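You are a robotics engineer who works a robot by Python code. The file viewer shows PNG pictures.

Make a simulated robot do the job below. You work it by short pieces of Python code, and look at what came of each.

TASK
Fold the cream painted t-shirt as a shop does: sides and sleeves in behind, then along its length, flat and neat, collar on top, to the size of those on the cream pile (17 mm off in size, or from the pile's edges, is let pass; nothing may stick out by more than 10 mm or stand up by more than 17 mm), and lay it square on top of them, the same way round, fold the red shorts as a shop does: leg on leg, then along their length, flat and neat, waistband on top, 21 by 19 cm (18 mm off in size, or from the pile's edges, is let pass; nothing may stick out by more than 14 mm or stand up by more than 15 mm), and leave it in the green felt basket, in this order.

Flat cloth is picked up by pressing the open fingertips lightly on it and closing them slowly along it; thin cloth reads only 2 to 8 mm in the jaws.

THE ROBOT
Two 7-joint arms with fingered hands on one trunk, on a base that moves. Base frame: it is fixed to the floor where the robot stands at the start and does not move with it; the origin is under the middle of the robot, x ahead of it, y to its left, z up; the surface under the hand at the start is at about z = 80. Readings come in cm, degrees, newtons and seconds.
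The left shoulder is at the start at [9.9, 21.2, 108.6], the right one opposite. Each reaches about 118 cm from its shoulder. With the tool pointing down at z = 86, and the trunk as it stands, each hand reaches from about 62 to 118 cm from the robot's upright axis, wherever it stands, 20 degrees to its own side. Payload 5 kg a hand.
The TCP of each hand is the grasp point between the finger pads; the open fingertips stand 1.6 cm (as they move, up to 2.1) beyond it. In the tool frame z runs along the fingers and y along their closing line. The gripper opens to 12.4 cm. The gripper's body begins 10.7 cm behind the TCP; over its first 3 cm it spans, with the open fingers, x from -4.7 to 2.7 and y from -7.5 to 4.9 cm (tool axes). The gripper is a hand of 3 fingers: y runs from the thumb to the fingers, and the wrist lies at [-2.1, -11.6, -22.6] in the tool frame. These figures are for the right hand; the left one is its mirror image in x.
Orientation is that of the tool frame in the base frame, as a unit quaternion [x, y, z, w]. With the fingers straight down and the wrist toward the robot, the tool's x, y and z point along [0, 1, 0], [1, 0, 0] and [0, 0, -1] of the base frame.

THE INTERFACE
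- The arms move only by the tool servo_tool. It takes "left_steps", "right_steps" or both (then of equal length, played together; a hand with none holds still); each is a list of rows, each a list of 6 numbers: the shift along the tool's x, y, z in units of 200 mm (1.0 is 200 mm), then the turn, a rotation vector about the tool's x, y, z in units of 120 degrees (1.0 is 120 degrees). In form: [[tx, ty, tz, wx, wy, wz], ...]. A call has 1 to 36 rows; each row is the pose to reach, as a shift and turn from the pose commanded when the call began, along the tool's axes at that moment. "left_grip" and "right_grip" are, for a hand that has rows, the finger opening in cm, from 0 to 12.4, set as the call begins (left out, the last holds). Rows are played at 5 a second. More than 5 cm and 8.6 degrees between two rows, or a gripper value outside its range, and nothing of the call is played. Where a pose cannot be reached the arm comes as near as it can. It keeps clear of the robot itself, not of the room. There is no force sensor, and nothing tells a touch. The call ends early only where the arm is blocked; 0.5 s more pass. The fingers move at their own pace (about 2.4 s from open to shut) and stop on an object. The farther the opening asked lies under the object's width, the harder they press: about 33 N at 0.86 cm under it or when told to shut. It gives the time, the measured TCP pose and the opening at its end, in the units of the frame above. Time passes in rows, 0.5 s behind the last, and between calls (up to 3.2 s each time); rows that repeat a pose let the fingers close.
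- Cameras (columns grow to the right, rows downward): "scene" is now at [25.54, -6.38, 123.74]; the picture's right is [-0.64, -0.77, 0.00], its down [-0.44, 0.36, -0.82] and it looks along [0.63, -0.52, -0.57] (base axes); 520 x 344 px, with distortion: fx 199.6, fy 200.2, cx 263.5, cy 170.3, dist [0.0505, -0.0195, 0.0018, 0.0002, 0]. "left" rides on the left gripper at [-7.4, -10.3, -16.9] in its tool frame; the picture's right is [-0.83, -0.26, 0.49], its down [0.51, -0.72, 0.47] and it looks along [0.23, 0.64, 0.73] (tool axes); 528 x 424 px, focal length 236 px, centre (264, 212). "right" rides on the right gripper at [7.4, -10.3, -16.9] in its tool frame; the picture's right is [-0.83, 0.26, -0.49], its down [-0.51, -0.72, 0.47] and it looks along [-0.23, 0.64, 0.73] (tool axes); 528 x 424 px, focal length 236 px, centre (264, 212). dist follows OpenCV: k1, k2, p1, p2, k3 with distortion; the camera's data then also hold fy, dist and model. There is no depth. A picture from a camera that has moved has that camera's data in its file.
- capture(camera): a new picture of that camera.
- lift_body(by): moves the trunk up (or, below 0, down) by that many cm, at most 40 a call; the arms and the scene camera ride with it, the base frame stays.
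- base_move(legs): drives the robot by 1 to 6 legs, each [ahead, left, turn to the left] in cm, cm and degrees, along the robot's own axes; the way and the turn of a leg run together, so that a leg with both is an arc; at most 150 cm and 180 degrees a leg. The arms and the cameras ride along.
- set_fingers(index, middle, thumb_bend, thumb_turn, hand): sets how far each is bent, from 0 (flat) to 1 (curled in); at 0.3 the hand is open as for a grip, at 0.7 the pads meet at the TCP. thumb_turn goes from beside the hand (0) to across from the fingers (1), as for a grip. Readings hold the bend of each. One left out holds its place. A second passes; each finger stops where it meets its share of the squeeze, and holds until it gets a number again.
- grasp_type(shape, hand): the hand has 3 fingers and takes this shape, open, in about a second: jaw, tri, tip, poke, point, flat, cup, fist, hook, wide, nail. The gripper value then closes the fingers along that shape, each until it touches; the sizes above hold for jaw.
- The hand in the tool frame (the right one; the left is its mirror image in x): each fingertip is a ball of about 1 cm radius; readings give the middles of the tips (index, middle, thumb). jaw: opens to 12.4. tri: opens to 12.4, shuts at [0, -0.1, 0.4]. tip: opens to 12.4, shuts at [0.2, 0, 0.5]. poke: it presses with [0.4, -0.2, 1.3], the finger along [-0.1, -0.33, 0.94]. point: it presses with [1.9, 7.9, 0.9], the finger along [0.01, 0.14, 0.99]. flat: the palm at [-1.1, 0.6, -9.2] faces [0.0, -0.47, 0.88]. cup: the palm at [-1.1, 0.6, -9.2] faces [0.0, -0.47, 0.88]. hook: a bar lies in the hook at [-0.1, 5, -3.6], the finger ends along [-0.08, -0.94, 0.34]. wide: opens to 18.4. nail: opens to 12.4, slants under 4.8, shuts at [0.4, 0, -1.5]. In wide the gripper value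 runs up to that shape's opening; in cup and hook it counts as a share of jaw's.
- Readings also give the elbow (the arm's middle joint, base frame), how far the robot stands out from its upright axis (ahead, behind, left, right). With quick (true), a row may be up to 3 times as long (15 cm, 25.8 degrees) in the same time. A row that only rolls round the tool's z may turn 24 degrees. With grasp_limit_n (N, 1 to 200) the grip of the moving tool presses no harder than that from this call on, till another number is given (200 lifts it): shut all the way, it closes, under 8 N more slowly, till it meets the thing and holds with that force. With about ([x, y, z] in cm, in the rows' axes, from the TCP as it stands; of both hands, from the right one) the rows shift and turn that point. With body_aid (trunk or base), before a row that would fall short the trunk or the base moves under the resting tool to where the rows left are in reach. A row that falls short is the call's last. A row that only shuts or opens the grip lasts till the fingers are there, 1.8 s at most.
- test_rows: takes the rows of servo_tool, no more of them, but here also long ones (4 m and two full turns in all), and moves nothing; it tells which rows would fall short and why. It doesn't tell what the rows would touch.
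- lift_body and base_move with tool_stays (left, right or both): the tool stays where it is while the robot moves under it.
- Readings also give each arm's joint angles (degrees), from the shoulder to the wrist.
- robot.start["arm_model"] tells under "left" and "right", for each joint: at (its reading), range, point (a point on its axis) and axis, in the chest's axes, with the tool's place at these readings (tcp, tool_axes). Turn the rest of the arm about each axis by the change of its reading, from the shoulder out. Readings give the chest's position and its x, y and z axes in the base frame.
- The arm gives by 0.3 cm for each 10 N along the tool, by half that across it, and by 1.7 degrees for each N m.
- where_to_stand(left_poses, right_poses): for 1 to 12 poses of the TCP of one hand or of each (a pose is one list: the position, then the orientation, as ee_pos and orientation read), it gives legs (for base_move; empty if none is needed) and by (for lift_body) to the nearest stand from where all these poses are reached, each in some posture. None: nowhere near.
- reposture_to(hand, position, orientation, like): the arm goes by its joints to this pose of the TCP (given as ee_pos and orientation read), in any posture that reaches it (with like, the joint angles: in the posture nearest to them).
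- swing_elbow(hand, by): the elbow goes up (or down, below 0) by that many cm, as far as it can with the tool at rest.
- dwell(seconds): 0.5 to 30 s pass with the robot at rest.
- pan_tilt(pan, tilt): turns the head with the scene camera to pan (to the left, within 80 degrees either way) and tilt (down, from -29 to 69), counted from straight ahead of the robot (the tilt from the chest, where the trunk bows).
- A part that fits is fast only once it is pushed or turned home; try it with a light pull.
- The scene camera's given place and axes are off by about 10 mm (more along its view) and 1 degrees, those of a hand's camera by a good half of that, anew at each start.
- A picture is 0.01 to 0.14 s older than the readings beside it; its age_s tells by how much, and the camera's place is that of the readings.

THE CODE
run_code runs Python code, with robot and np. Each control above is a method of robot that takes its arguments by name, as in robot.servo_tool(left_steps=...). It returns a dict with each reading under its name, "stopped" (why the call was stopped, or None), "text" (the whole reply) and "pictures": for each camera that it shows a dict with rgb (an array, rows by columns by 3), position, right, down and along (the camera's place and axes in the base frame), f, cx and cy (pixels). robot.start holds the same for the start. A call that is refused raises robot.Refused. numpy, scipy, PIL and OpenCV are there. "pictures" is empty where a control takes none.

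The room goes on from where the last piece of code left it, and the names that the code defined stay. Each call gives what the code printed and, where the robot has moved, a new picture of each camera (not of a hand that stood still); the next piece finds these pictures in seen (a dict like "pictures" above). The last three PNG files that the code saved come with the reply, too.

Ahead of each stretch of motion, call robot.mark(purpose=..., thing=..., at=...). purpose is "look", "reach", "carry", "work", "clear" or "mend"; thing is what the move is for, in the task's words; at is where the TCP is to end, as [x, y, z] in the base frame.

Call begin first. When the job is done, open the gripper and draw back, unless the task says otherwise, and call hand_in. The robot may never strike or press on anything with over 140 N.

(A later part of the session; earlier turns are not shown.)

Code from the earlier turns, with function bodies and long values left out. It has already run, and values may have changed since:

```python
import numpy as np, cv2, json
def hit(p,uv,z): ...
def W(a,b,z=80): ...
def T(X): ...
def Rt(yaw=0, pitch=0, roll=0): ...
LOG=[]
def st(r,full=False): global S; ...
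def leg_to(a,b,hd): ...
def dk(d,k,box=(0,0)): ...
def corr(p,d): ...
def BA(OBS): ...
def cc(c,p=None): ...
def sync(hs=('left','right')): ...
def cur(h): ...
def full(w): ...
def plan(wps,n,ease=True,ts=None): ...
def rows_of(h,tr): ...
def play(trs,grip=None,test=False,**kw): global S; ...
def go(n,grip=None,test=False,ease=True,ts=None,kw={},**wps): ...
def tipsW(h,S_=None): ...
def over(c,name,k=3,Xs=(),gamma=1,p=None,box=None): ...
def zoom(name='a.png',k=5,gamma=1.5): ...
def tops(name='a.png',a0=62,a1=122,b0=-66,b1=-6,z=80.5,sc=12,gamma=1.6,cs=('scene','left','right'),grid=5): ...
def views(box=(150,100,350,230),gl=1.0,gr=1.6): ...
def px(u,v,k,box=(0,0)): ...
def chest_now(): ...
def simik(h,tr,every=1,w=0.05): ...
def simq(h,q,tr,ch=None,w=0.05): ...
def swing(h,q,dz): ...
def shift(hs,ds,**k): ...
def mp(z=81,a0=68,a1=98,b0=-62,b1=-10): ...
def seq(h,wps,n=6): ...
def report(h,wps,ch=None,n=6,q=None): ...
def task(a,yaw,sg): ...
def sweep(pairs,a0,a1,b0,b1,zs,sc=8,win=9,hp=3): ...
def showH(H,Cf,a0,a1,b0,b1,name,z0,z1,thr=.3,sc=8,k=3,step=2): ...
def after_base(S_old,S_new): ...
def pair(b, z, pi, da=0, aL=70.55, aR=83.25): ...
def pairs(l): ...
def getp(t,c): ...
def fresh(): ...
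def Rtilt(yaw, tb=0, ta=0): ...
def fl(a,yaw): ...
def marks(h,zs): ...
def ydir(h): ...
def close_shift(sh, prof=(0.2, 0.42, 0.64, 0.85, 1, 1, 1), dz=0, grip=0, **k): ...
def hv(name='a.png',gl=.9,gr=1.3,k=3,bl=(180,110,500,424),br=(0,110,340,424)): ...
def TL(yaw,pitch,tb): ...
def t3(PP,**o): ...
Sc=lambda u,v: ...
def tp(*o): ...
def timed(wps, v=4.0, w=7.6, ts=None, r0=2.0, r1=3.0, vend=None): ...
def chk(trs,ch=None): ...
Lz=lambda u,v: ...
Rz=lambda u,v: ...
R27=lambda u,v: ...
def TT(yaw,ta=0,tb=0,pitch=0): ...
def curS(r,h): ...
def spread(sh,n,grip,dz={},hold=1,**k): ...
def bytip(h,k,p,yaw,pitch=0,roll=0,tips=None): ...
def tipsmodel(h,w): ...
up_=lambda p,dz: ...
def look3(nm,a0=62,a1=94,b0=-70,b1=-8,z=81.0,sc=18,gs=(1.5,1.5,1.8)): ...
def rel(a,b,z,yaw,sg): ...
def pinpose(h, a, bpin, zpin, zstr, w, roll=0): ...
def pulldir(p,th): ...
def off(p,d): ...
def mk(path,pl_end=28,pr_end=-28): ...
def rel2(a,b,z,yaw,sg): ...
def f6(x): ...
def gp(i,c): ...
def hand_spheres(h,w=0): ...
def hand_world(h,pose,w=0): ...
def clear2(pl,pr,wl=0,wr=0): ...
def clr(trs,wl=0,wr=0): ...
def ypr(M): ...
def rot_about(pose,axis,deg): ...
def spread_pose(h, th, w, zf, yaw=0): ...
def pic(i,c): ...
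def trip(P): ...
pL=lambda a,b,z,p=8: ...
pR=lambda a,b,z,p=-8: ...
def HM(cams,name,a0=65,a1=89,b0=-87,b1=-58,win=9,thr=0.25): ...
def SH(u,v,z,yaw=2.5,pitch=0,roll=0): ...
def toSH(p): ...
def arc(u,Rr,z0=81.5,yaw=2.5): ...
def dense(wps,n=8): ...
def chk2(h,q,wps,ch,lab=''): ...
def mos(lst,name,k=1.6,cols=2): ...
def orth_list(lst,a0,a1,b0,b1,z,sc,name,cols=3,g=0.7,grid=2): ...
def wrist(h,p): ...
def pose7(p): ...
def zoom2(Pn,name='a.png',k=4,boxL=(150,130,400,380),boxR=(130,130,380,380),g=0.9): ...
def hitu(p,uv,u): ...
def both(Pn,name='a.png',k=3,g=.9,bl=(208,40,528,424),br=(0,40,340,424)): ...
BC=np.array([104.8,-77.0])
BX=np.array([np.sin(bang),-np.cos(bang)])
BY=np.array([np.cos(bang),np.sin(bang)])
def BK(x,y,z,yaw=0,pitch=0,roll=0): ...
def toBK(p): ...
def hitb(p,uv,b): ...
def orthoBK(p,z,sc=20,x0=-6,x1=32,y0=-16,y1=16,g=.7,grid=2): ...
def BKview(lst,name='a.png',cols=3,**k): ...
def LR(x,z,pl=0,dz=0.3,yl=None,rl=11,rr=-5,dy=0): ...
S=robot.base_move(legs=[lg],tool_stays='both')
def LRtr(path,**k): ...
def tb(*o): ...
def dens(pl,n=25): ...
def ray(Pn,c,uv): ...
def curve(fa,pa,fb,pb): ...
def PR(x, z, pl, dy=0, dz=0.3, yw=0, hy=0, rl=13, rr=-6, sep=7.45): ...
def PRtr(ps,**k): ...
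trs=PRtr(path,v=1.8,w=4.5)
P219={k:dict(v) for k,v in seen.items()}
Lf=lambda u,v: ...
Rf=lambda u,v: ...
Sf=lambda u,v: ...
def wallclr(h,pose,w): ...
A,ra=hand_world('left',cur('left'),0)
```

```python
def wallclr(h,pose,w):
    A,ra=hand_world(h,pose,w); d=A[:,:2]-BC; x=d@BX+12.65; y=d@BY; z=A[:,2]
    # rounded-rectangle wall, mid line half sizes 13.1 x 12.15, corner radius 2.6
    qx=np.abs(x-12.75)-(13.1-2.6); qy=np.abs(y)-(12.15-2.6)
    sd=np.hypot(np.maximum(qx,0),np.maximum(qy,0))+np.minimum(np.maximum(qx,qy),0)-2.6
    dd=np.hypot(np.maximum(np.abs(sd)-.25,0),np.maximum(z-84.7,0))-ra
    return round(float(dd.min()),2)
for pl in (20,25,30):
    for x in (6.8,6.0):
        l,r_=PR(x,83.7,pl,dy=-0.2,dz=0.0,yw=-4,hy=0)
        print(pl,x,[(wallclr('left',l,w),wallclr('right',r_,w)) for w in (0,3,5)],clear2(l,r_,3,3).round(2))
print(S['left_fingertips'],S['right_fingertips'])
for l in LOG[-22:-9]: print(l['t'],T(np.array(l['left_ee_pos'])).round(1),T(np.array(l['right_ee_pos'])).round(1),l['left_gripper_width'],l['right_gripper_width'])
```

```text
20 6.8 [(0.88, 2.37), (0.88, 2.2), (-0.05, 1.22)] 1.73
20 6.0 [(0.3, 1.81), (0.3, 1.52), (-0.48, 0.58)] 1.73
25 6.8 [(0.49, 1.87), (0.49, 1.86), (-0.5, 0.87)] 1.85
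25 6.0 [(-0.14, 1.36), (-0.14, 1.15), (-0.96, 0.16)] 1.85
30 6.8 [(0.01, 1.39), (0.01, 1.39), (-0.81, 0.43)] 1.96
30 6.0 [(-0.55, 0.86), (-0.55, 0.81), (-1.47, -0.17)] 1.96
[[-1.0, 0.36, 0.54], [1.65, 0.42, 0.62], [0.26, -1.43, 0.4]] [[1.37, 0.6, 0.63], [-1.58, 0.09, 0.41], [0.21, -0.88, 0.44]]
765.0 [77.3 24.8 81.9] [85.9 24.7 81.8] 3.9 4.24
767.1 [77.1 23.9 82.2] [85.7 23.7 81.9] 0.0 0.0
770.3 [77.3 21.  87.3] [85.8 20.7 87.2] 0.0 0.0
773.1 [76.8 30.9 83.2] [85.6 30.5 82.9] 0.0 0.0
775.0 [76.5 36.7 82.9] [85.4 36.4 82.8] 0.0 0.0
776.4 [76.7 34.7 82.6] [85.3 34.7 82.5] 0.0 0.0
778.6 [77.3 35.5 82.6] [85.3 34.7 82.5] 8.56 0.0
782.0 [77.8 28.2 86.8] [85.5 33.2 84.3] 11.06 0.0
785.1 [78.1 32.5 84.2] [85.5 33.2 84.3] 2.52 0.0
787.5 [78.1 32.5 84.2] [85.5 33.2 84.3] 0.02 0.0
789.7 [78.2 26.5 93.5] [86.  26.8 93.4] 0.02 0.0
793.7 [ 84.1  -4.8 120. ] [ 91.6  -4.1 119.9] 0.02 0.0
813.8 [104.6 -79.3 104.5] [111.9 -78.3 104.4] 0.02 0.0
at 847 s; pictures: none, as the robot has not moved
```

```python
trs=PRtr([PR(8.2,86.0,19,dy=-0.2,dz=0.3,yw=-5,hy=0),PR(7.0,83.7,17,dy=-0.2,dz=0.0,yw=-4,hy=0)],v=1.3,w=4,vend=.6)
chk(trs); clr(trs,1,1); print(min(wallclr('left',p,0) for p in trs['left']),min(wallclr('right',p,0) for p in trs['right']))
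r=play(trs,test=True); assert 'every row is in reach' in r['text']
robot.mark(purpose='work',thing='red shorts',at=[float(x) for x in W(*trs['left'][-1][:3])])
r=play(trs)
fresh(); P220={k:dict(v) for k,v in seen.items()}
both(P220,name='a.png',g=.7,bl=(170,40,490,424))
BKview([(P220,'left',82.5),(P220,'right',82.5),(P220,'scene',82.5)],name='b.png',cols=3,sc=17,x0=-4,x1=32,y0=-16,y1=16)
over('scene','c.png',k=12,gamma=.7,p=P220['scene'],box=(250,120,355,220))
```

```text
left 9 rows; maxstep 1.0 |q6|min 28.0 err 0.0 marg 49.0 end [ 85.  30. -85.  94.  78. -28. -29.] elb [ 77. -16. 109.]
right 9 rows; maxstep 1.0 |q6|min 72.0 err 0.0 marg 38.0 end [ 86.  34. -71.  80.  80. -72. -52.] elb [  76. -103.  111.]
hand clearance 1.7
1.29 2.52
every row is in reach
left fingertips at the last pose, as now bent (base frame): [[65.3, -106.7, 83.2], [67.7, -107.4, 83.6], [67.0, -105.3, 83.0]]
right fingertips at the last pose, as now bent (base frame): [[72.2, -108.2, 83.0], [74.8, -109.7, 83.6], [72.7, -109.9, 83.7]]
t 849.3 stopped None wall 17s ["left joints allow a turn about the tool's z of", "right joints allow a turn about the tool's z of"]
  left [103.35 -71.28  83.65] err [ 0.05 -0.05 -0.05] rot [-0.1 -0.  -0. ] w 0.02 tipz [83.04 83.55 82.91] tips [[-1.0, 0.36, 0.54], [1.65, 0.42, 0.62], [0.26, -1.43, 0.4]] elb [ 77. -16. 109.] q [ 86.  30. -86.  94.  78. -28. -29.]
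  right [110.71 -70.76  83.86] err [-0.03  0.08  0.16] rot [0.1 0.3 0.1] w 0.0 tipz [82.95 83.59 83.68] tips [[1.37, 0.6, 0.63], [-1.58, 0.09, 0.41], [0.21, -0.88, 0.44]] elb [  76. -103.  111.] q [ 86.  34. -72.  80.  80. -72. -51.]
at 849 s; pictures: scene, right, left, a.png, b.png, c.png
```

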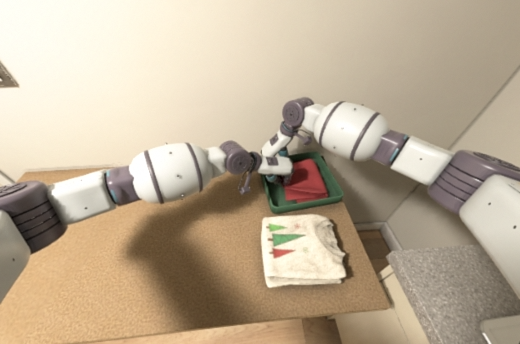

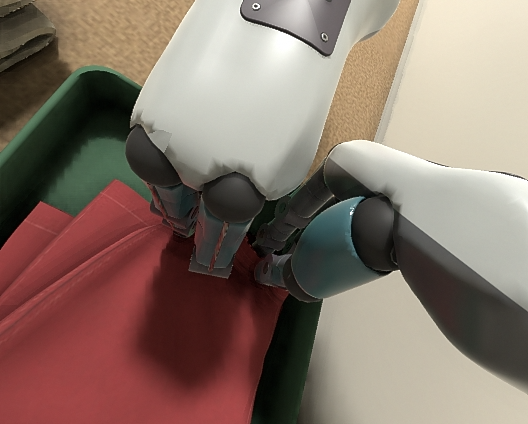

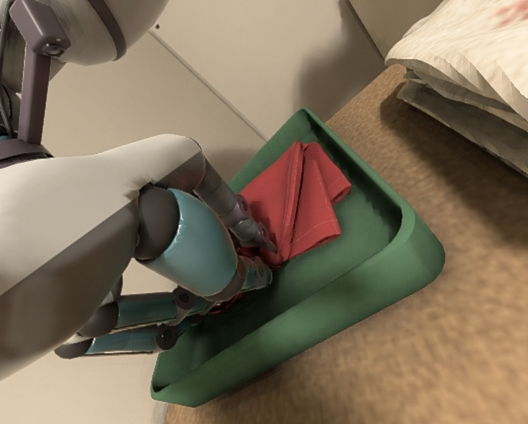

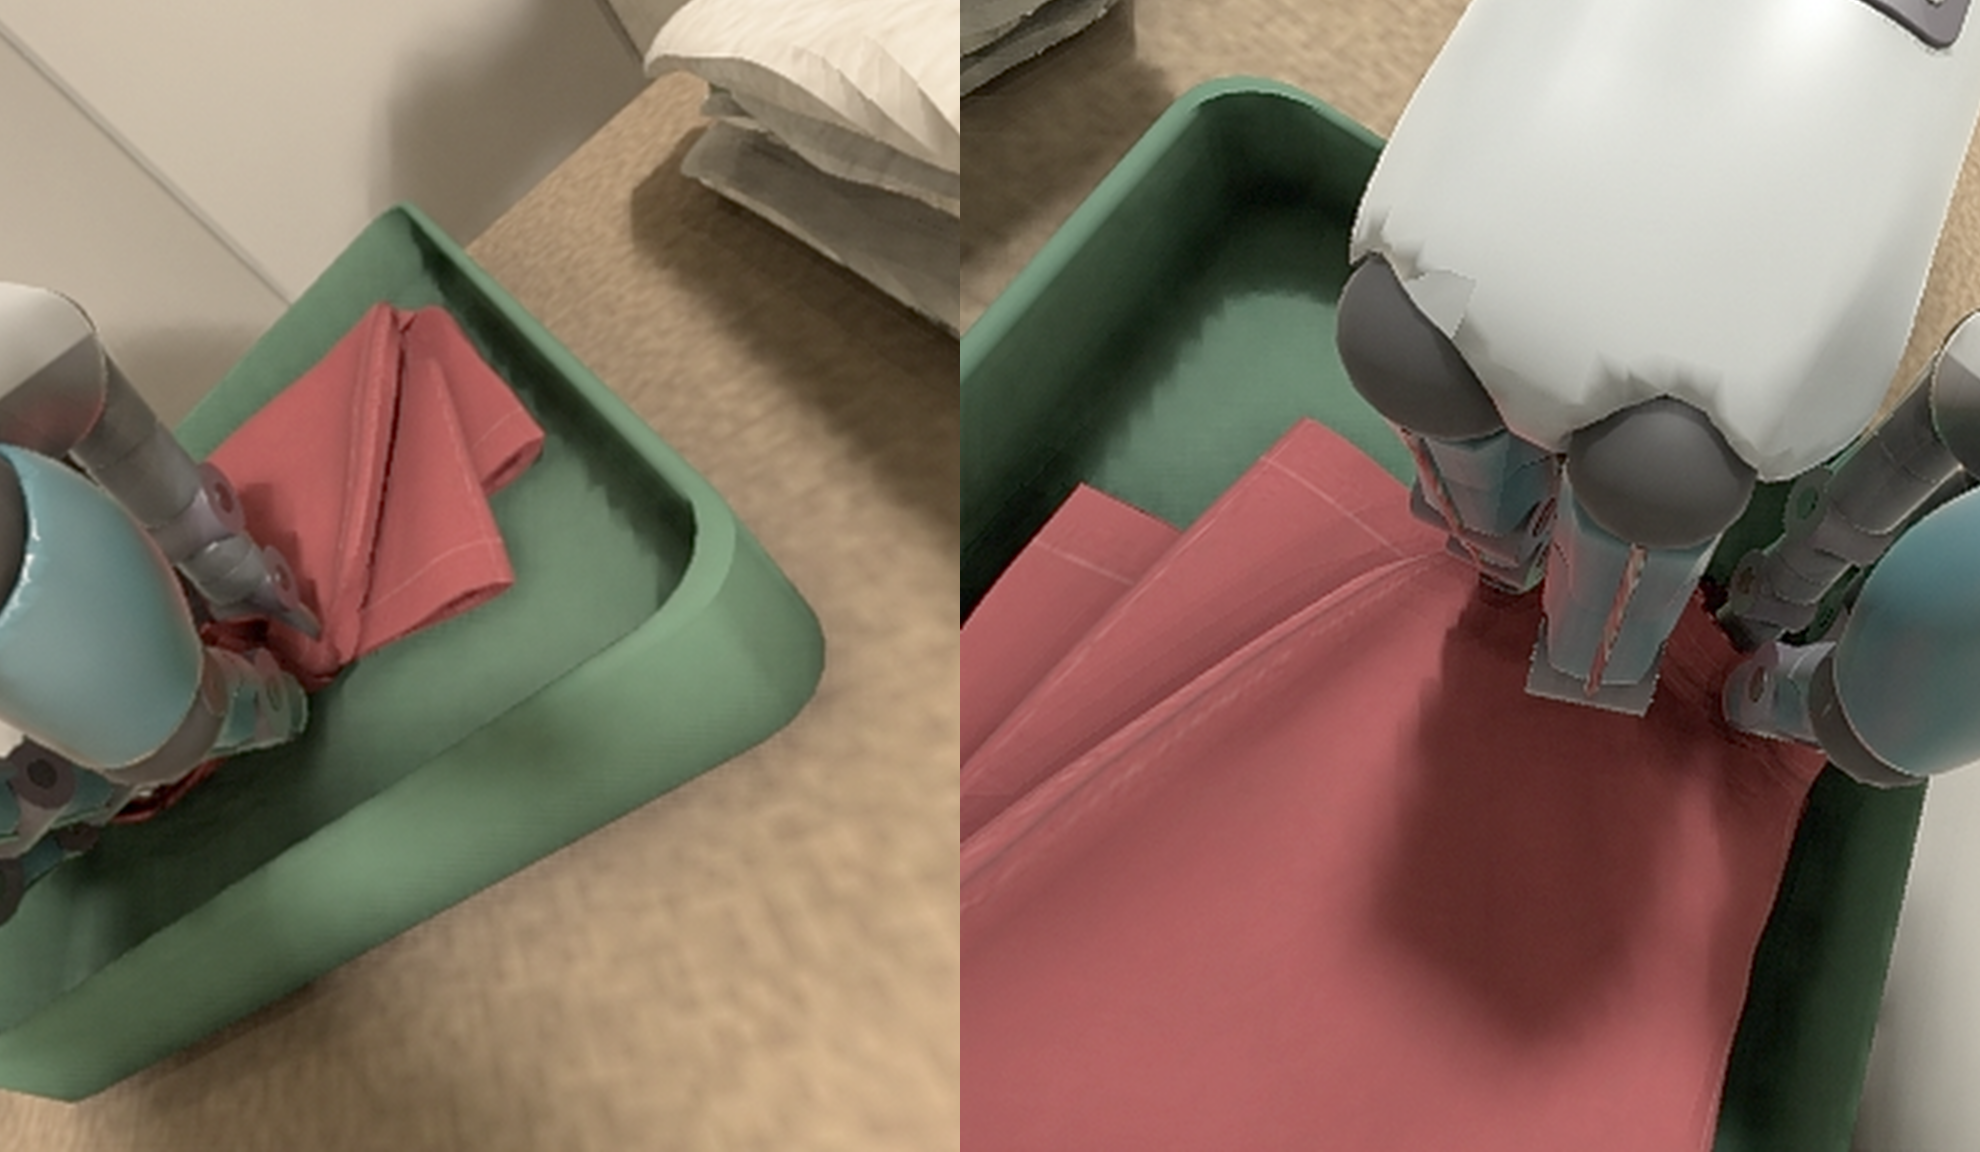

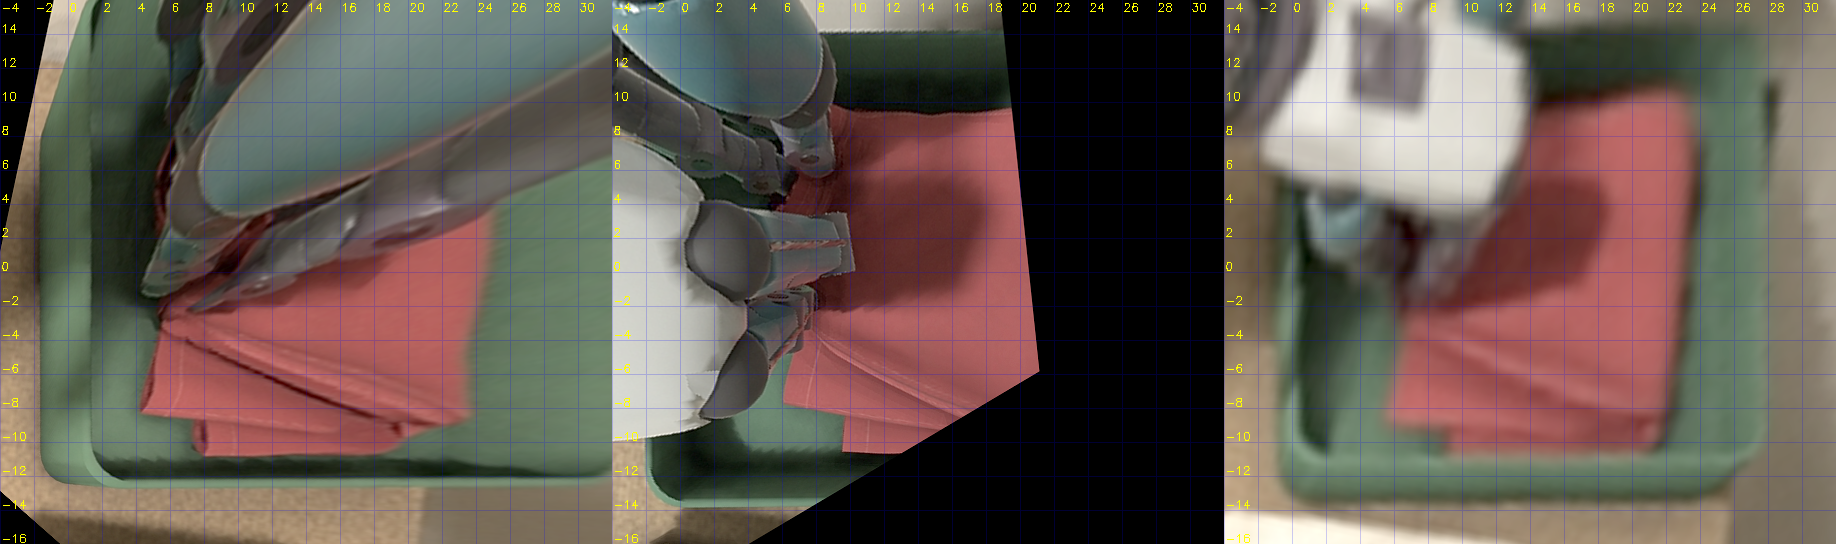

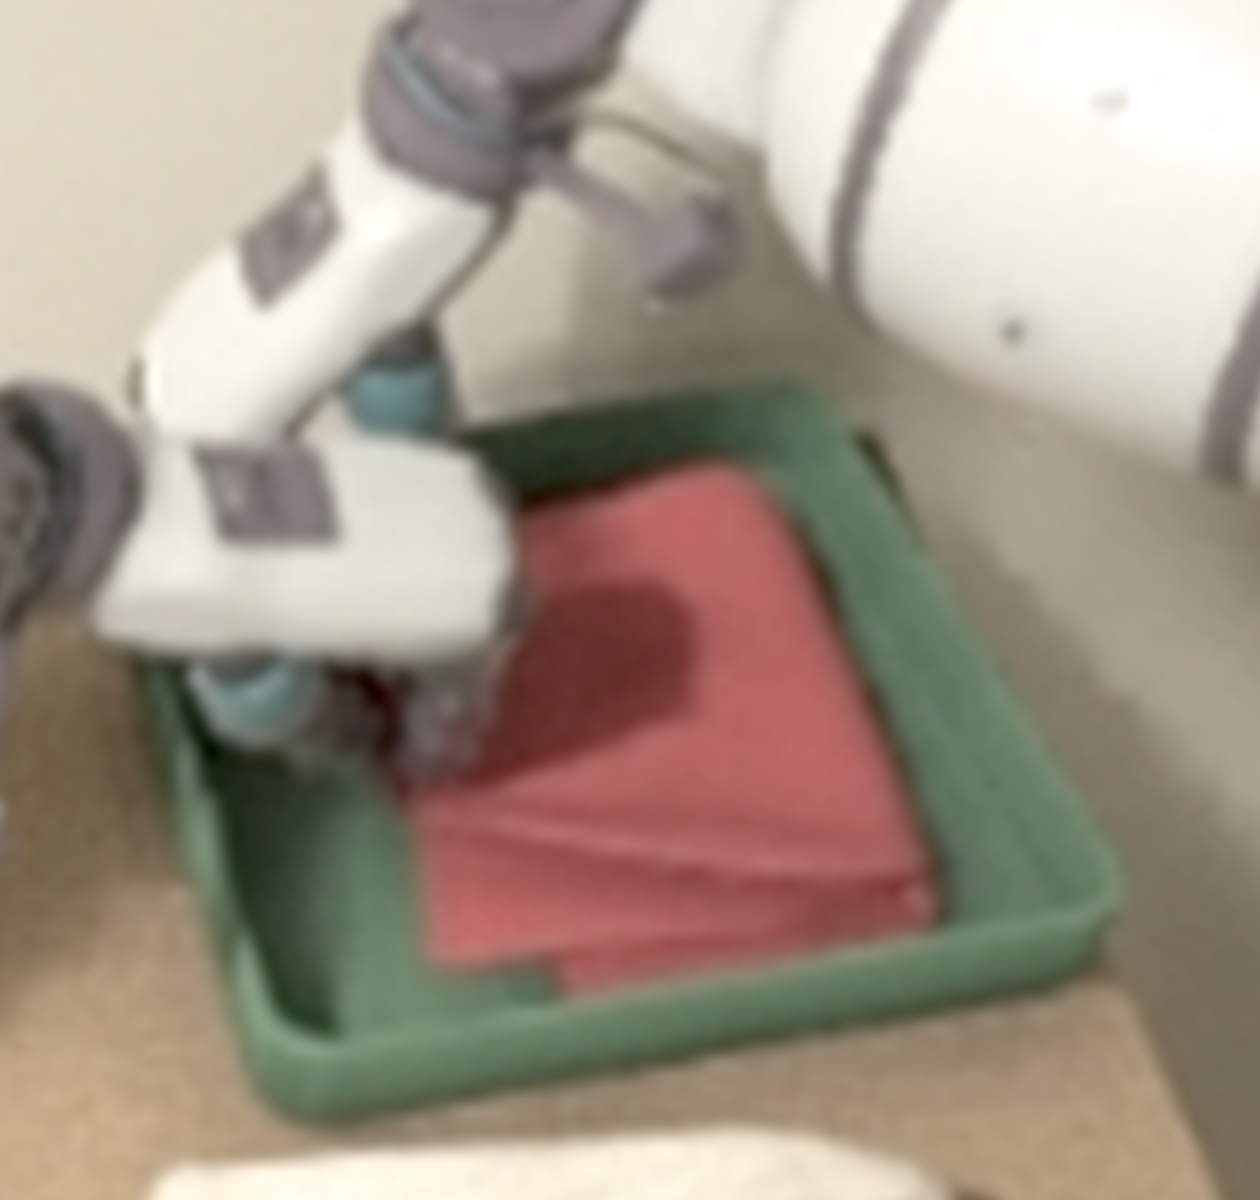

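```python
l0=cur('left'); b0=toBK(l0); print(b0)
wp=[BK(b0[0]-0.1,b0[1]-0.1,84.0,-84,16,13),BK(b0[0]-0.7,b0[1]-0.5,85.3,-84,14,13),BK(b0[0]-1.8,b0[1]-1.5,87.3,-84,11,13)]
t1=timed({'left':wp},v=0.9,w=3)
trs={'left':np.vstack([np.repeat([l0],3,0),t1['left']])}
chk(trs); clr(trs,3.2,0); print([wallclr('left',p,3.2) for p in trs['left']])
r=play(trs,test=True); assert 'every row is in reach' in r['text']
robot.mark(purpose='clear',thing='red shorts',at=[float(x) for x in W(*trs['left'][-1][:3])])
r=play(trs,grip=3.2)
fresh(); P221={k:dict(v) for k,v in seen.items()}
both(P221,name='a.png',g=.7,bl=(170,40,490,424))
over('scene','c.png',k=12,gamma=.7,p=P221['scene'],box=(250,120,355,220))
```

```text
[ 6.74 -0.79 83.7 ]
left 11 rows; maxstep 2.0 |q6|min 28.0 err 0.0 marg 44.0 end [ 90.  32. -86. 100.  72. -36. -20.] elb [ 78. -15. 112.]
hand clearance 1.7
[1.2, 1.2, 1.2, 1.32, 1.65, 1.88, 2.0, 2.07, 2.11, 2.1, 2.11]
every row is in reach
left fingertips at the last pose, as now bent (base frame): [[64.4, -104.4, 86.7], [66.8, -105.2, 87.2], [66.1, -103.1, 86.7]]
t 852.5 stopped None wall 21s ["left joints allow a turn about the tool's z of"]
  left [101.51 -69.56  87.32] err [-0.08  0.06  0.02] rot [-0.1  0.4 -0.1] w 3.21 tipz [87.11 87.79 86.41] tips [[-0.87, 2.67, 0.55], [1.59, 2.62, 0.42], [-0.01, -2.71, 0.4]] elb [ 77. -14. 112.] q [ 89.  32. -86. 100.  71. -36. -20.]
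at 852 s; pictures: scene, left, a.png, c.png
```

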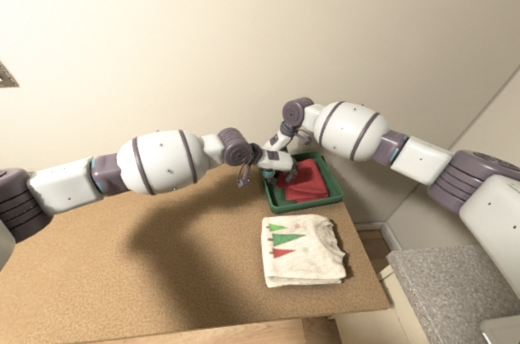

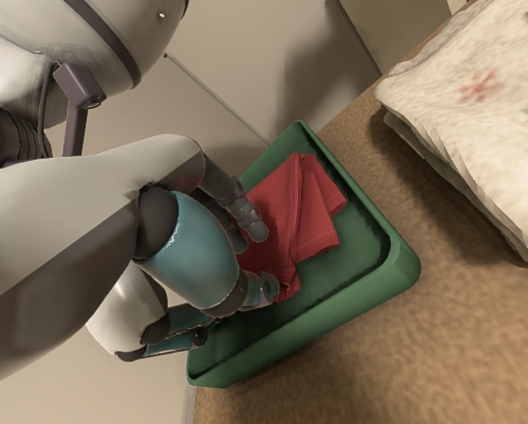

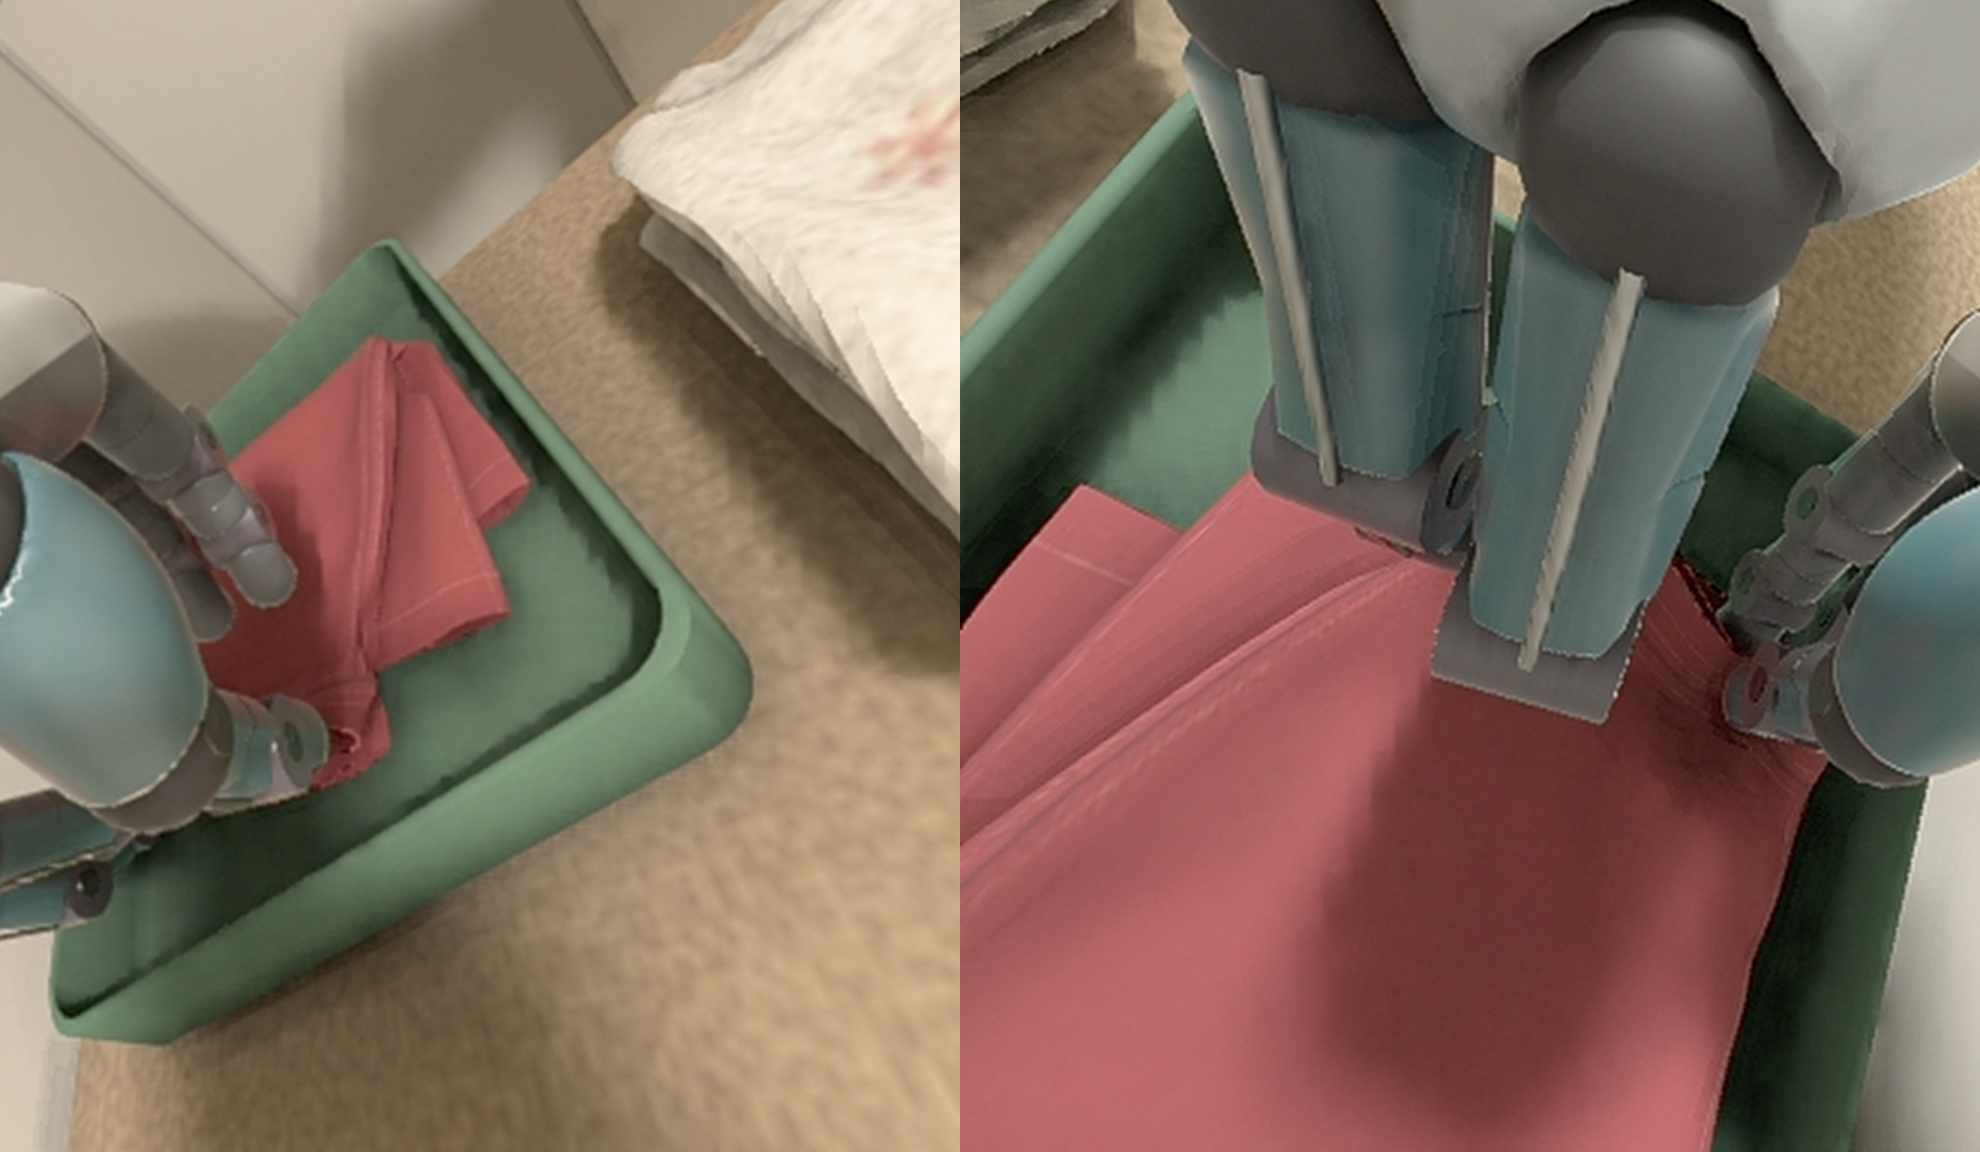

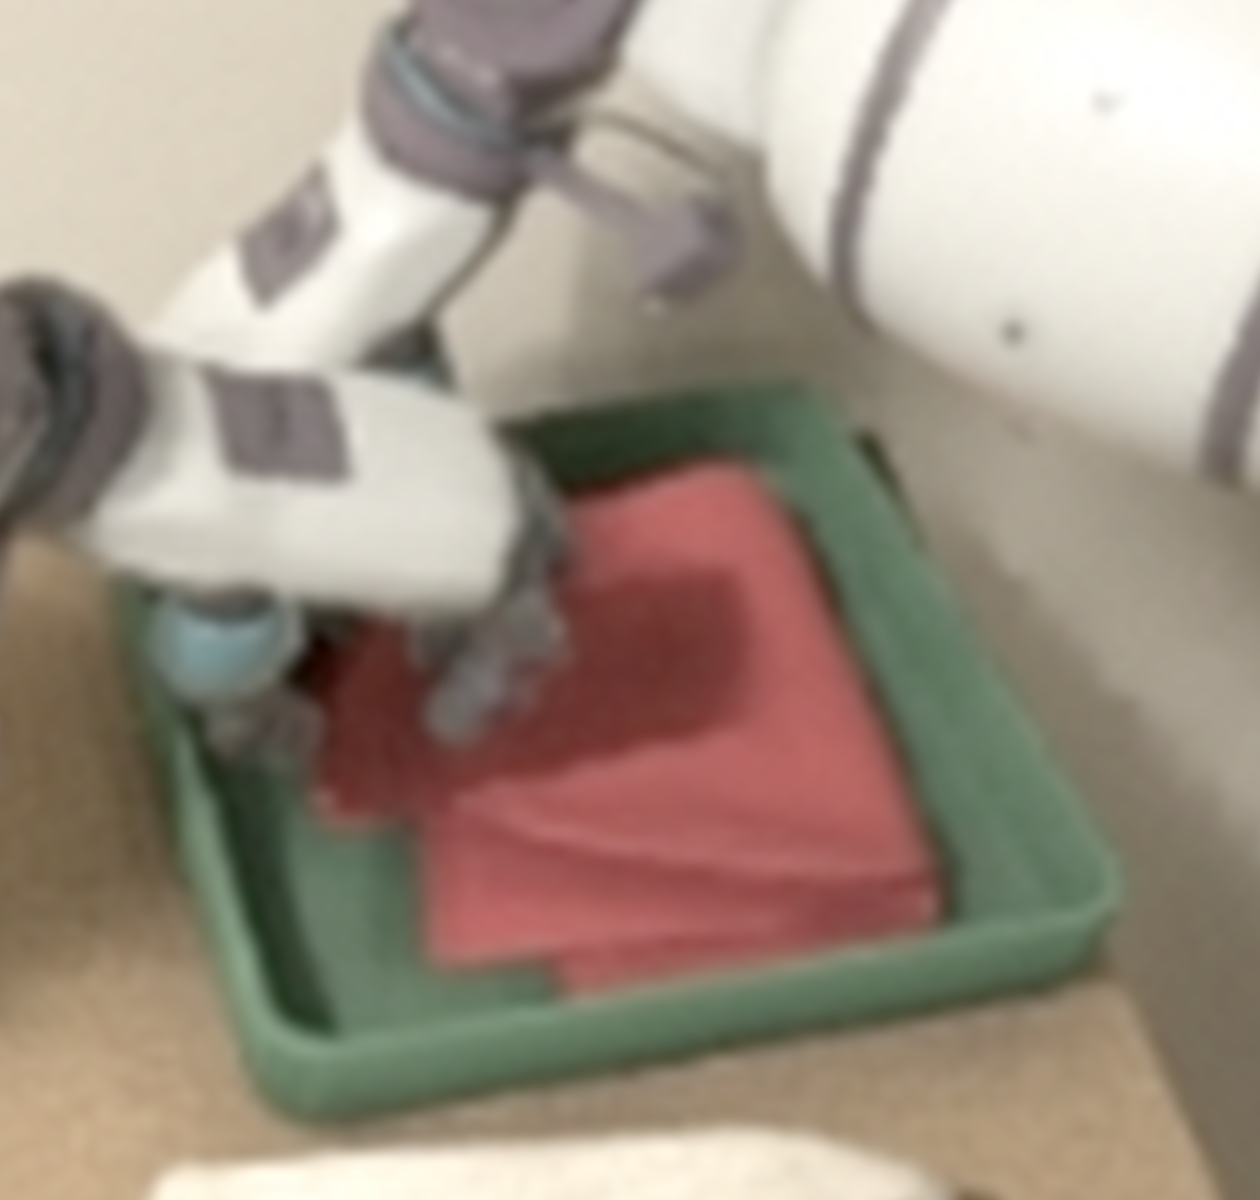

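```python
over('left','a.png',k=8,gamma=.6,p=P221['left'],box=(220,135,400,330))
BKview([(P221,'left',82),(P221,'right',82),(P221,'scene',82)],name='b.png',cols=3,sc=17,x0=-4,x1=32,y0=-16,y1=16)
Lf=lambda u,v:(P221,'left',px(u,v,3,(170,40))); Sf=lambda u,v:(P221,'scene',px(u,v,12,(250,120)))
print('waist corner',tb(Lf(385,752),Sf(330,822)))
print('nose outer',tb(Lf(380,337),Sf(937,880)))
print(toBK(cur('left')),toBK(cur('right')))
for c in ('left','right'): print(c,toBK(T(np.array(cc(c,P221[c])['position']))))
```

```text
waist corner ([4.43, -1.37, 80.48], [[-0.8, -0.0], [-0.0, 0.2]])
nose outer ([21.86, -9.0, 82.71], [[-0.0, -0.0], [-0.0, 0.0]])
[ 4.94 -2.29 87.3 ] [ 7.26  6.64 83.7 ]
left [ -8.66 -13.42  99.71]
right [ 11.13  -3.65 102.52]
at 852 s; pictures: a.png, b.png
```

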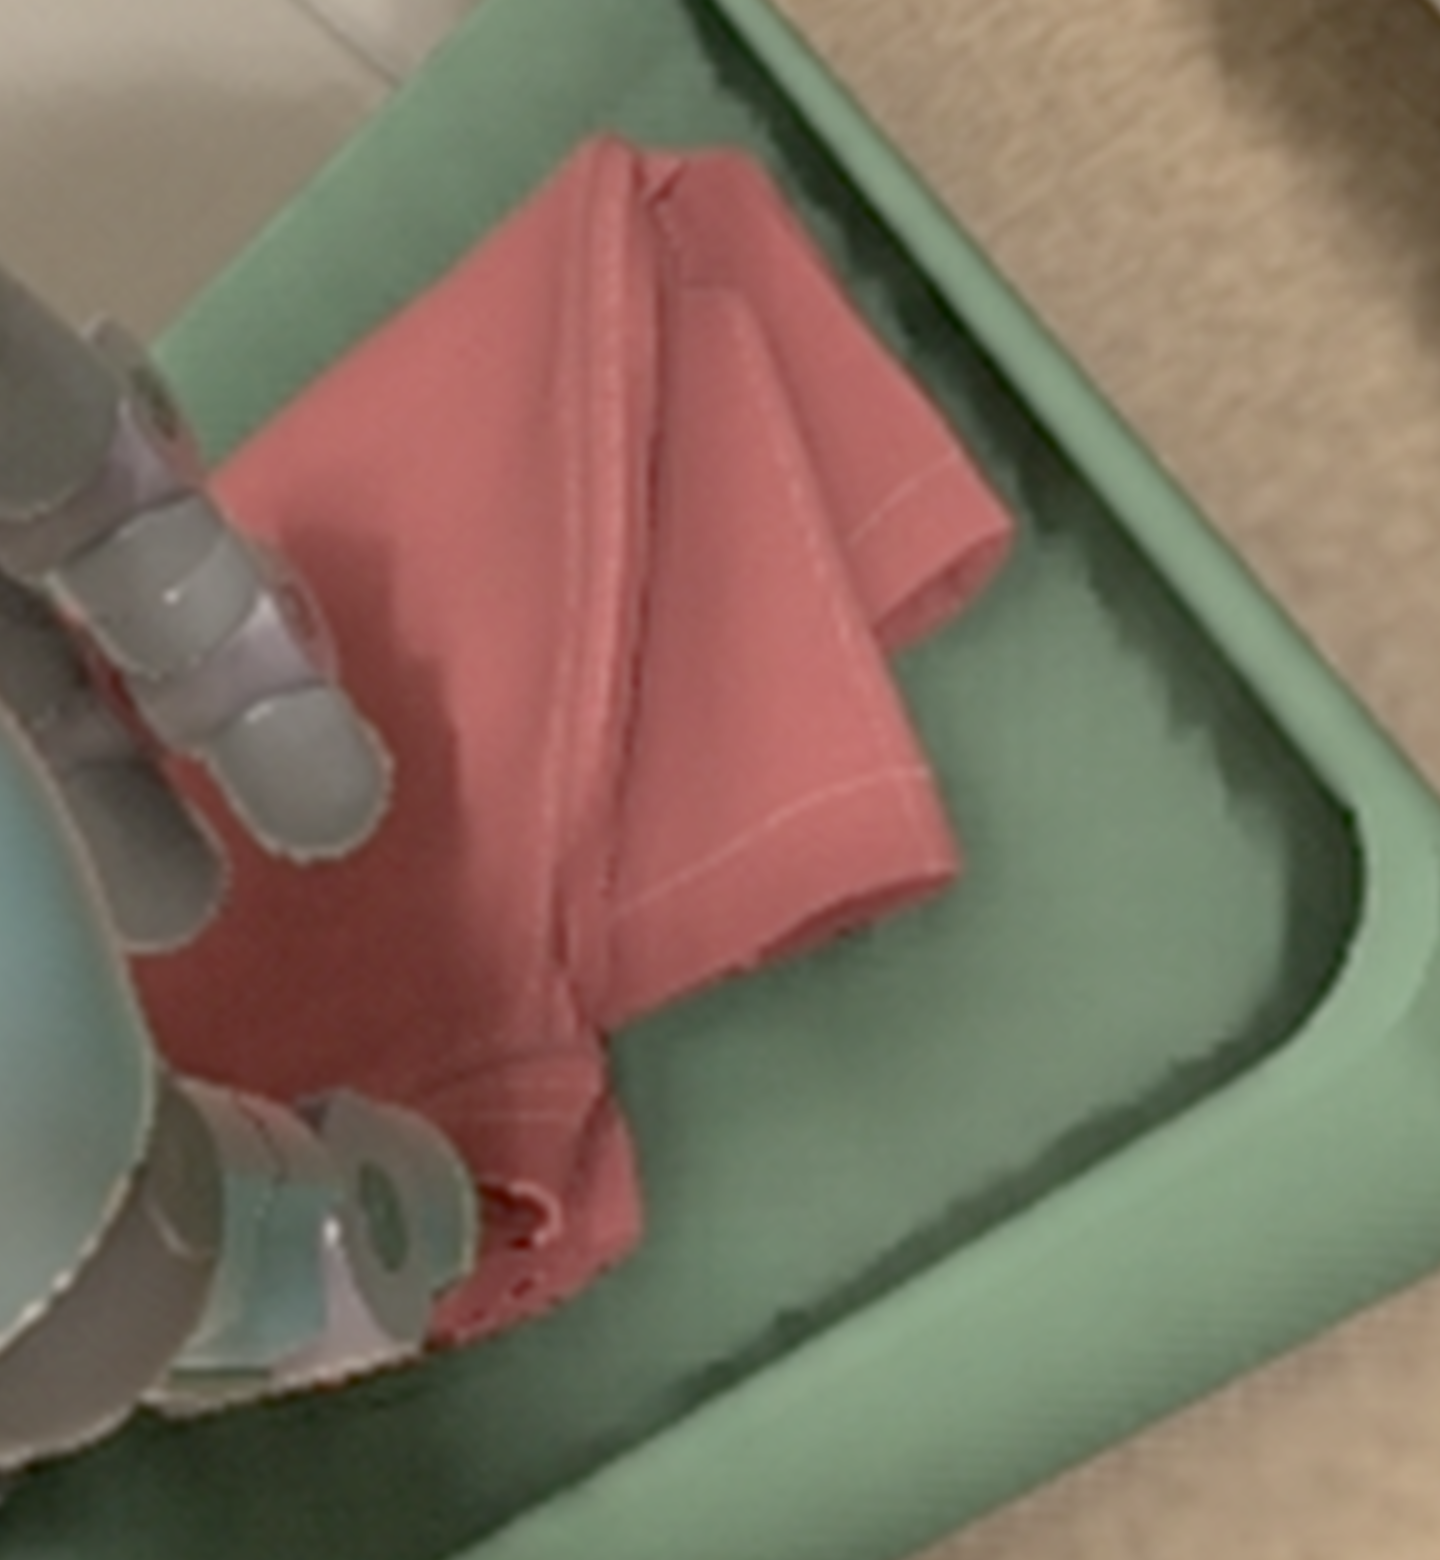

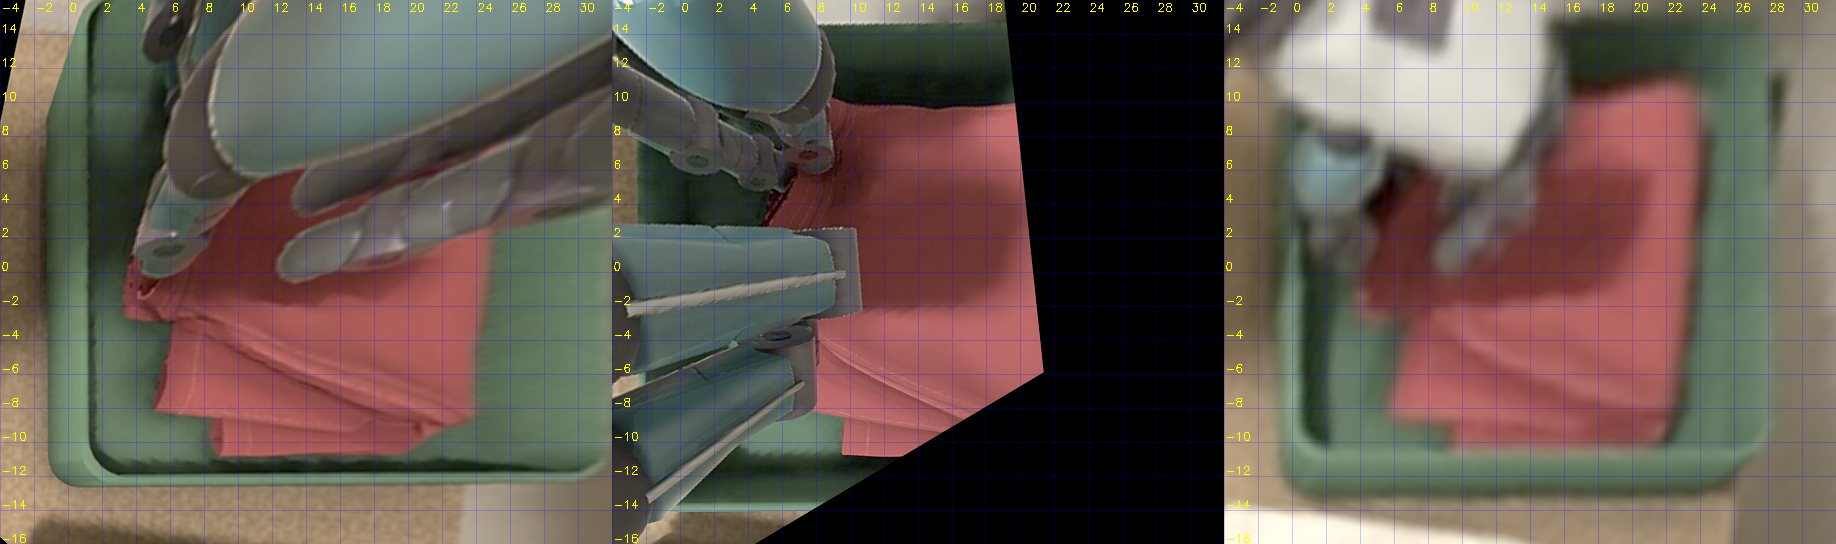

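```python
from scipy.spatial import ConvexHull
def half(sp):
    pts=[]
    ss=np.r_[np.linspace(0,3,max(2,round(3/sp))+1)[:-1],np.linspace(3,20.3,round(17.3/sp)+1)]
    for s in ss:
        wo=np.interp(s,[0,3,8,14,20.3],[13.2,13.2,15.5,17.7,18.9]); n=round(18/sp)
        for lay in (0,1): pts+=[(s,u) for u in np.linspace(0,wo,n+1)[:n+lay]]
    for s in np.linspace(20.3,33.2,round(12.9/sp)+1)[1:]:
        wi=np.interp(s,[21.5,33.2],[1.4,2.1]); wo=np.interp(s,[21.5,33.2],[20.0,20.8]); n=round(18/sp)
        U=np.linspace(wi,wo,n+1); pts+=[(s,u) for u in U]+[(s,u) for u in U[1:-1]]
    return np.array(pts)
def bil(s,u,s0,s1,A,B,C,D,wi,wo):
    t=(s-s0)/(s1-s0); q=(u-wi)/(wo-wi); A,B,C,D=map(np.array,(A,B,C,D))
    return (1-t)*((1-q)*A+q*B)+t*((1-q)*C+q*D)
def place(P,legq,topq):
    out=[]
    for s,u in P:
        if s>20.31:
            wi=np.interp(s,[21.5,33.2],[1.4,2.1]); wo=np.interp(s,[21.5,33.2],[20.0,20.8]); out.append(bil(s,u,21.6,33.2,*legq,wi,wo))
        else: out.append(bil(min(s,19.8),u,0,19.8,*topq,0,18.9))
    return np.array(out)
def metrics(X):
    best=None
    for a in np.radians(np.arange(-12,12.1,.5)):
        Y=X@np.array([[np.cos(a),-np.sin(a)],[np.sin(a),np.cos(a)]]); ar=np.prod(np.ptp(Y,axis=0))
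        if best is None or ar<best[0]: best=(ar,a,Y)
    Y=best[2]; o=['ang %.1f size %s'%(np.degrees(best[1]),np.ptp(Y,axis=0).round(1))]
    for p in (1,2,3,5):
        lo,hi=np.percentile(Y,[p,100-p],axis=0); o.append('p%d %s'%(p,np.r_[lo-Y.min(0),Y.max(0)-hi].round(1)))
    return ' | '.join(o)
for sp in (1.2,1.7,2.3):
    P=half(sp)
    ideal=place(P,[(21.6,8.3),(21.6,-10.3),(10,7.6),(10,-11.1)],[(3.5,9.7),(3.5,-9.2),(22.7,9.7),(22.7,-9.2)])
    bot=place(P,[(22,8.2),(20.8,-10.4),(10.8,8),(9.5,-10.6)],[(3.8,10),(3,-8.2),(22.8,9.4),(21.9,-9.0)])
    top=place(P,[(21.3,8.6),(17.3,-9.2),(10,10.1),(6,-7.8)],[(4,10),(3.8,-8.2),(22.2,9.4),(21,-8.6)])
    fix=place(P,[(21.3,8.4),(19,-9.9),(10,8.2),(7.6,-10.2)],[(4,10),(3.8,-8.2),(22.2,9.4),(21.5,-8.8)])
    print(sp,len(P)*2); print(' ideal',metrics(np.vstack([ideal,ideal]))); print(' now  ',metrics(np.vstack([bot,top]))); print(' fixed',metrics(np.vstack([bot,fix])))
```

```text
1.2 1714
 ideal ang 0.0 size [19.2 20.8] | p1 [0.  0.7 0.  0. ] | p2 [0.  1.5 0.  0. ] | p3 [0.  1.8 0.  0. ] | p5 [1.5 2.7 0.7 1. ]
 now   ang -2.5 size [19.  20.7] | p1 [0.  1.5 0.1 0.2] | p2 [0.2 1.9 0.6 0.2] | p3 [0.5 2.6 0.7 0.3] | p5 [1.4 3.3 0.8 1.2]
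 fixed ang -2.5 size [19.  20.6] | p1 [0.  0.8 0.1 0.1] | p2 [0.2 1.6 0.5 0.1] | p3 [0.5 1.9 0.6 0.2] | p5 [1.4 2.8 0.7 1.1]
1.7 950
 ideal ang 0.0 size [19.2 20.8] | p1 [0.  0.5 0.  0. ] | p2 [0.  1.7 0.  0. ] | p3 [0.  1.9 0.  0. ] | p5 [1.5 2.4 1.2 0. ]
 now   ang -2.5 size [19.  20.7] | p1 [0.  1.7 0.  0.2] | p2 [0.  2.1 0.1 0.2] | p3 [0.3 2.4 0.7 0.3] | p5 [1.4 3.5 1.1 0.3]
 fixed ang -2.5 size [19.  20.6] | p1 [0.  0.6 0.  0. ] | p2 [0.  1.8 0.1 0.1] | p3 [0.3 2.1 0.5 0.1] | p5 [1.4 2.6 1.1 0.2]
2.3 566
 ideal ang 0.0 size [19.2 20.8] | p1 [0.  0.4 0.  0. ] | p2 [0.  1.1 0.  0. ] | p3 [0.  2.3 0.  0. ] | p5 [0.  2.7 0.  0. ]
 now   ang -2.5 size [19.  20.7] | p1 [0.  1.4 0.  0.2] | p2 [0.  2.3 0.1 0.2] | p3 [0.2 2.5 0.6 0.2] | p5 [0.5 3.  0.9 0.3]
 fixed ang -2.5 size [19.  20.6] | p1 [0.  0.5 0.  0. ] | p2 [0.  1.4 0.1 0.1] | p3 [0.2 2.5 0.5 0.1] | p5 [0.5 2.8 0.6 0.2]
at 852 s; pictures: none, as the robot has not moved
```

```python
def tipBK(h,k,x,y,z,yaw,pitch,roll,w):
    return bytip(h,k,BK(x,y,z)[:3],yaw,pitch,roll,tips=tipsmodel(h,w))
def tipsBK(h,pose=None,w=None):
    if pose is None: return [toBK(T(t)).tolist() for t in tipsW(h)]
    return [toBK(np.array(pose[:3])+Rt(*pose[3:])@np.array(t)).tolist() for t in tipsmodel(h,w)]
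print(tipsBK('left'),tipsBK('right'))
for yaw in (-84,-95):
  for pl in (-8,-14):
    for rl in (8,14):
        w=2.0
        p0=tipBK('left','i',7.0,-6.5,81.75,yaw,pl,rl,w); p1=tipBK('left','i',9.0,-8.7,81.75,yaw+7,pl,rl,w)
        print(yaw,pl,rl,round(clear2(p0,cur('right'),w,0),1),round(clear2(p1,cur('right'),w,0),1),wallclr('left',p0,w),wallclr('left',p1,w),tipsBK('left',p0,w))
```

```text
[[7.62, -3.13, 87.11], [7.47, -0.76, 87.79], [2.29, -2.23, 86.41]] [[6.67, 5.38, 82.95], [7.36, 8.23, 83.6], [8.12, 6.34, 83.68]]
-84 -8 8 2.0 2.3 1.46 1.78 [[7.0, -6.5, 81.75], [7.09, -4.1, 82.08], [3.04, -5.61, 82.56]]
-84 -8 14 2.7 3.4 1.47 1.44 [[7.0, -6.5, 81.75], [7.12, -4.15, 82.33], [3.05, -5.64, 82.64]]
-84 -14 8 1.1 1.5 1.95 1.81 [[7.0, -6.5, 81.75], [7.12, -4.11, 82.08], [3.15, -5.61, 82.97]]
-84 -14 14 2.0 2.9 1.97 1.41 [[7.0, -6.5, 81.75], [7.18, -4.15, 82.32], [3.16, -5.64, 83.05]]
-95 -8 8 2.0 2.1 1.65 1.56 [[7.0, -6.5, 81.75], [7.54, -4.17, 82.08], [3.28, -4.87, 82.56]]
-95 -8 14 2.9 3.4 1.59 1.19 [[7.0, -6.5, 81.75], [7.57, -4.22, 82.33], [3.29, -4.9, 82.64]]
-95 -14 8 1.1 1.4 2.12 1.52 [[7.0, -6.5, 81.75], [7.58, -4.17, 82.08], [3.39, -4.89, 82.97]]
-95 -14 14 2.2 2.9 2.08 1.08 [[7.0, -6.5, 81.75], [7.63, -4.23, 82.32], [3.4, -4.92, 83.05]]
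at 852 s; pictures: none, as the robot has not moved
```

```python
w=2.0
wp=[tipBK('left','i',7.3,-5.6,86.0,-88,-3,14,w),tipBK('left','i',7.1,-6.5,83.0,-90,-10,14,w)]
trs=timed({'left':wp},v=1.6,w=4.5,vend=.7)
chk(trs); clr(trs,3,0); print(min(wallclr('left',p,3) for p in trs['left']))
r=play(trs,test=True); assert 'every row is in reach' in r['text']
robot.mark(purpose='reach',thing='red shorts',at=[float(x) for x in W(*trs['left'][-1][:3])])
r=play(trs,grip=w); print(tipsBK('left'))
fresh(); P222={k:dict(v) for k,v in seen.items()}
both(P222,name='a.png',g=.7,bl=(170,40,490,424))
over('scene','c.png',k=12,gamma=.7,p=P222['scene'],box=(250,120,355,220))
```

```text
left 9 rows; maxstep 4.0 |q6|min 37.0 err 0.0 marg 44.0 end [ 95.  23. -93.  98.  67. -53. -17.] elb [ 82. -21. 115.]
hand clearance 0.3
1.81
every row is in reach
left fingertips at the last pose, as now bent (base frame): [[60.4, -105.7, 82.9], [62.6, -106.8, 83.5], [63.3, -101.3, 84.1]]
t 854.6 stopped None wall 11s ["left joints allow a turn about the tool's z of"]
  left [ 98.39 -70.48  84.07] err [ 0.01 -0.05  0.06] rot [-0.2  0.1  0.1] w 2.0 tipz [83.04 83.64 84.16] tips [[-0.89, 2.02, 0.49], [1.59, 1.89, 0.51], [-0.02, -2.1, 0.28]] elb [ 82. -21. 115.] q [ 96.  23. -93.  99.  67. -53. -17.]
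[[7.17, -6.54, 83.04], [7.44, -4.15, 83.64], [3.31, -5.26, 84.16]]
at 855 s; pictures: scene, left, a.png, c.png
```

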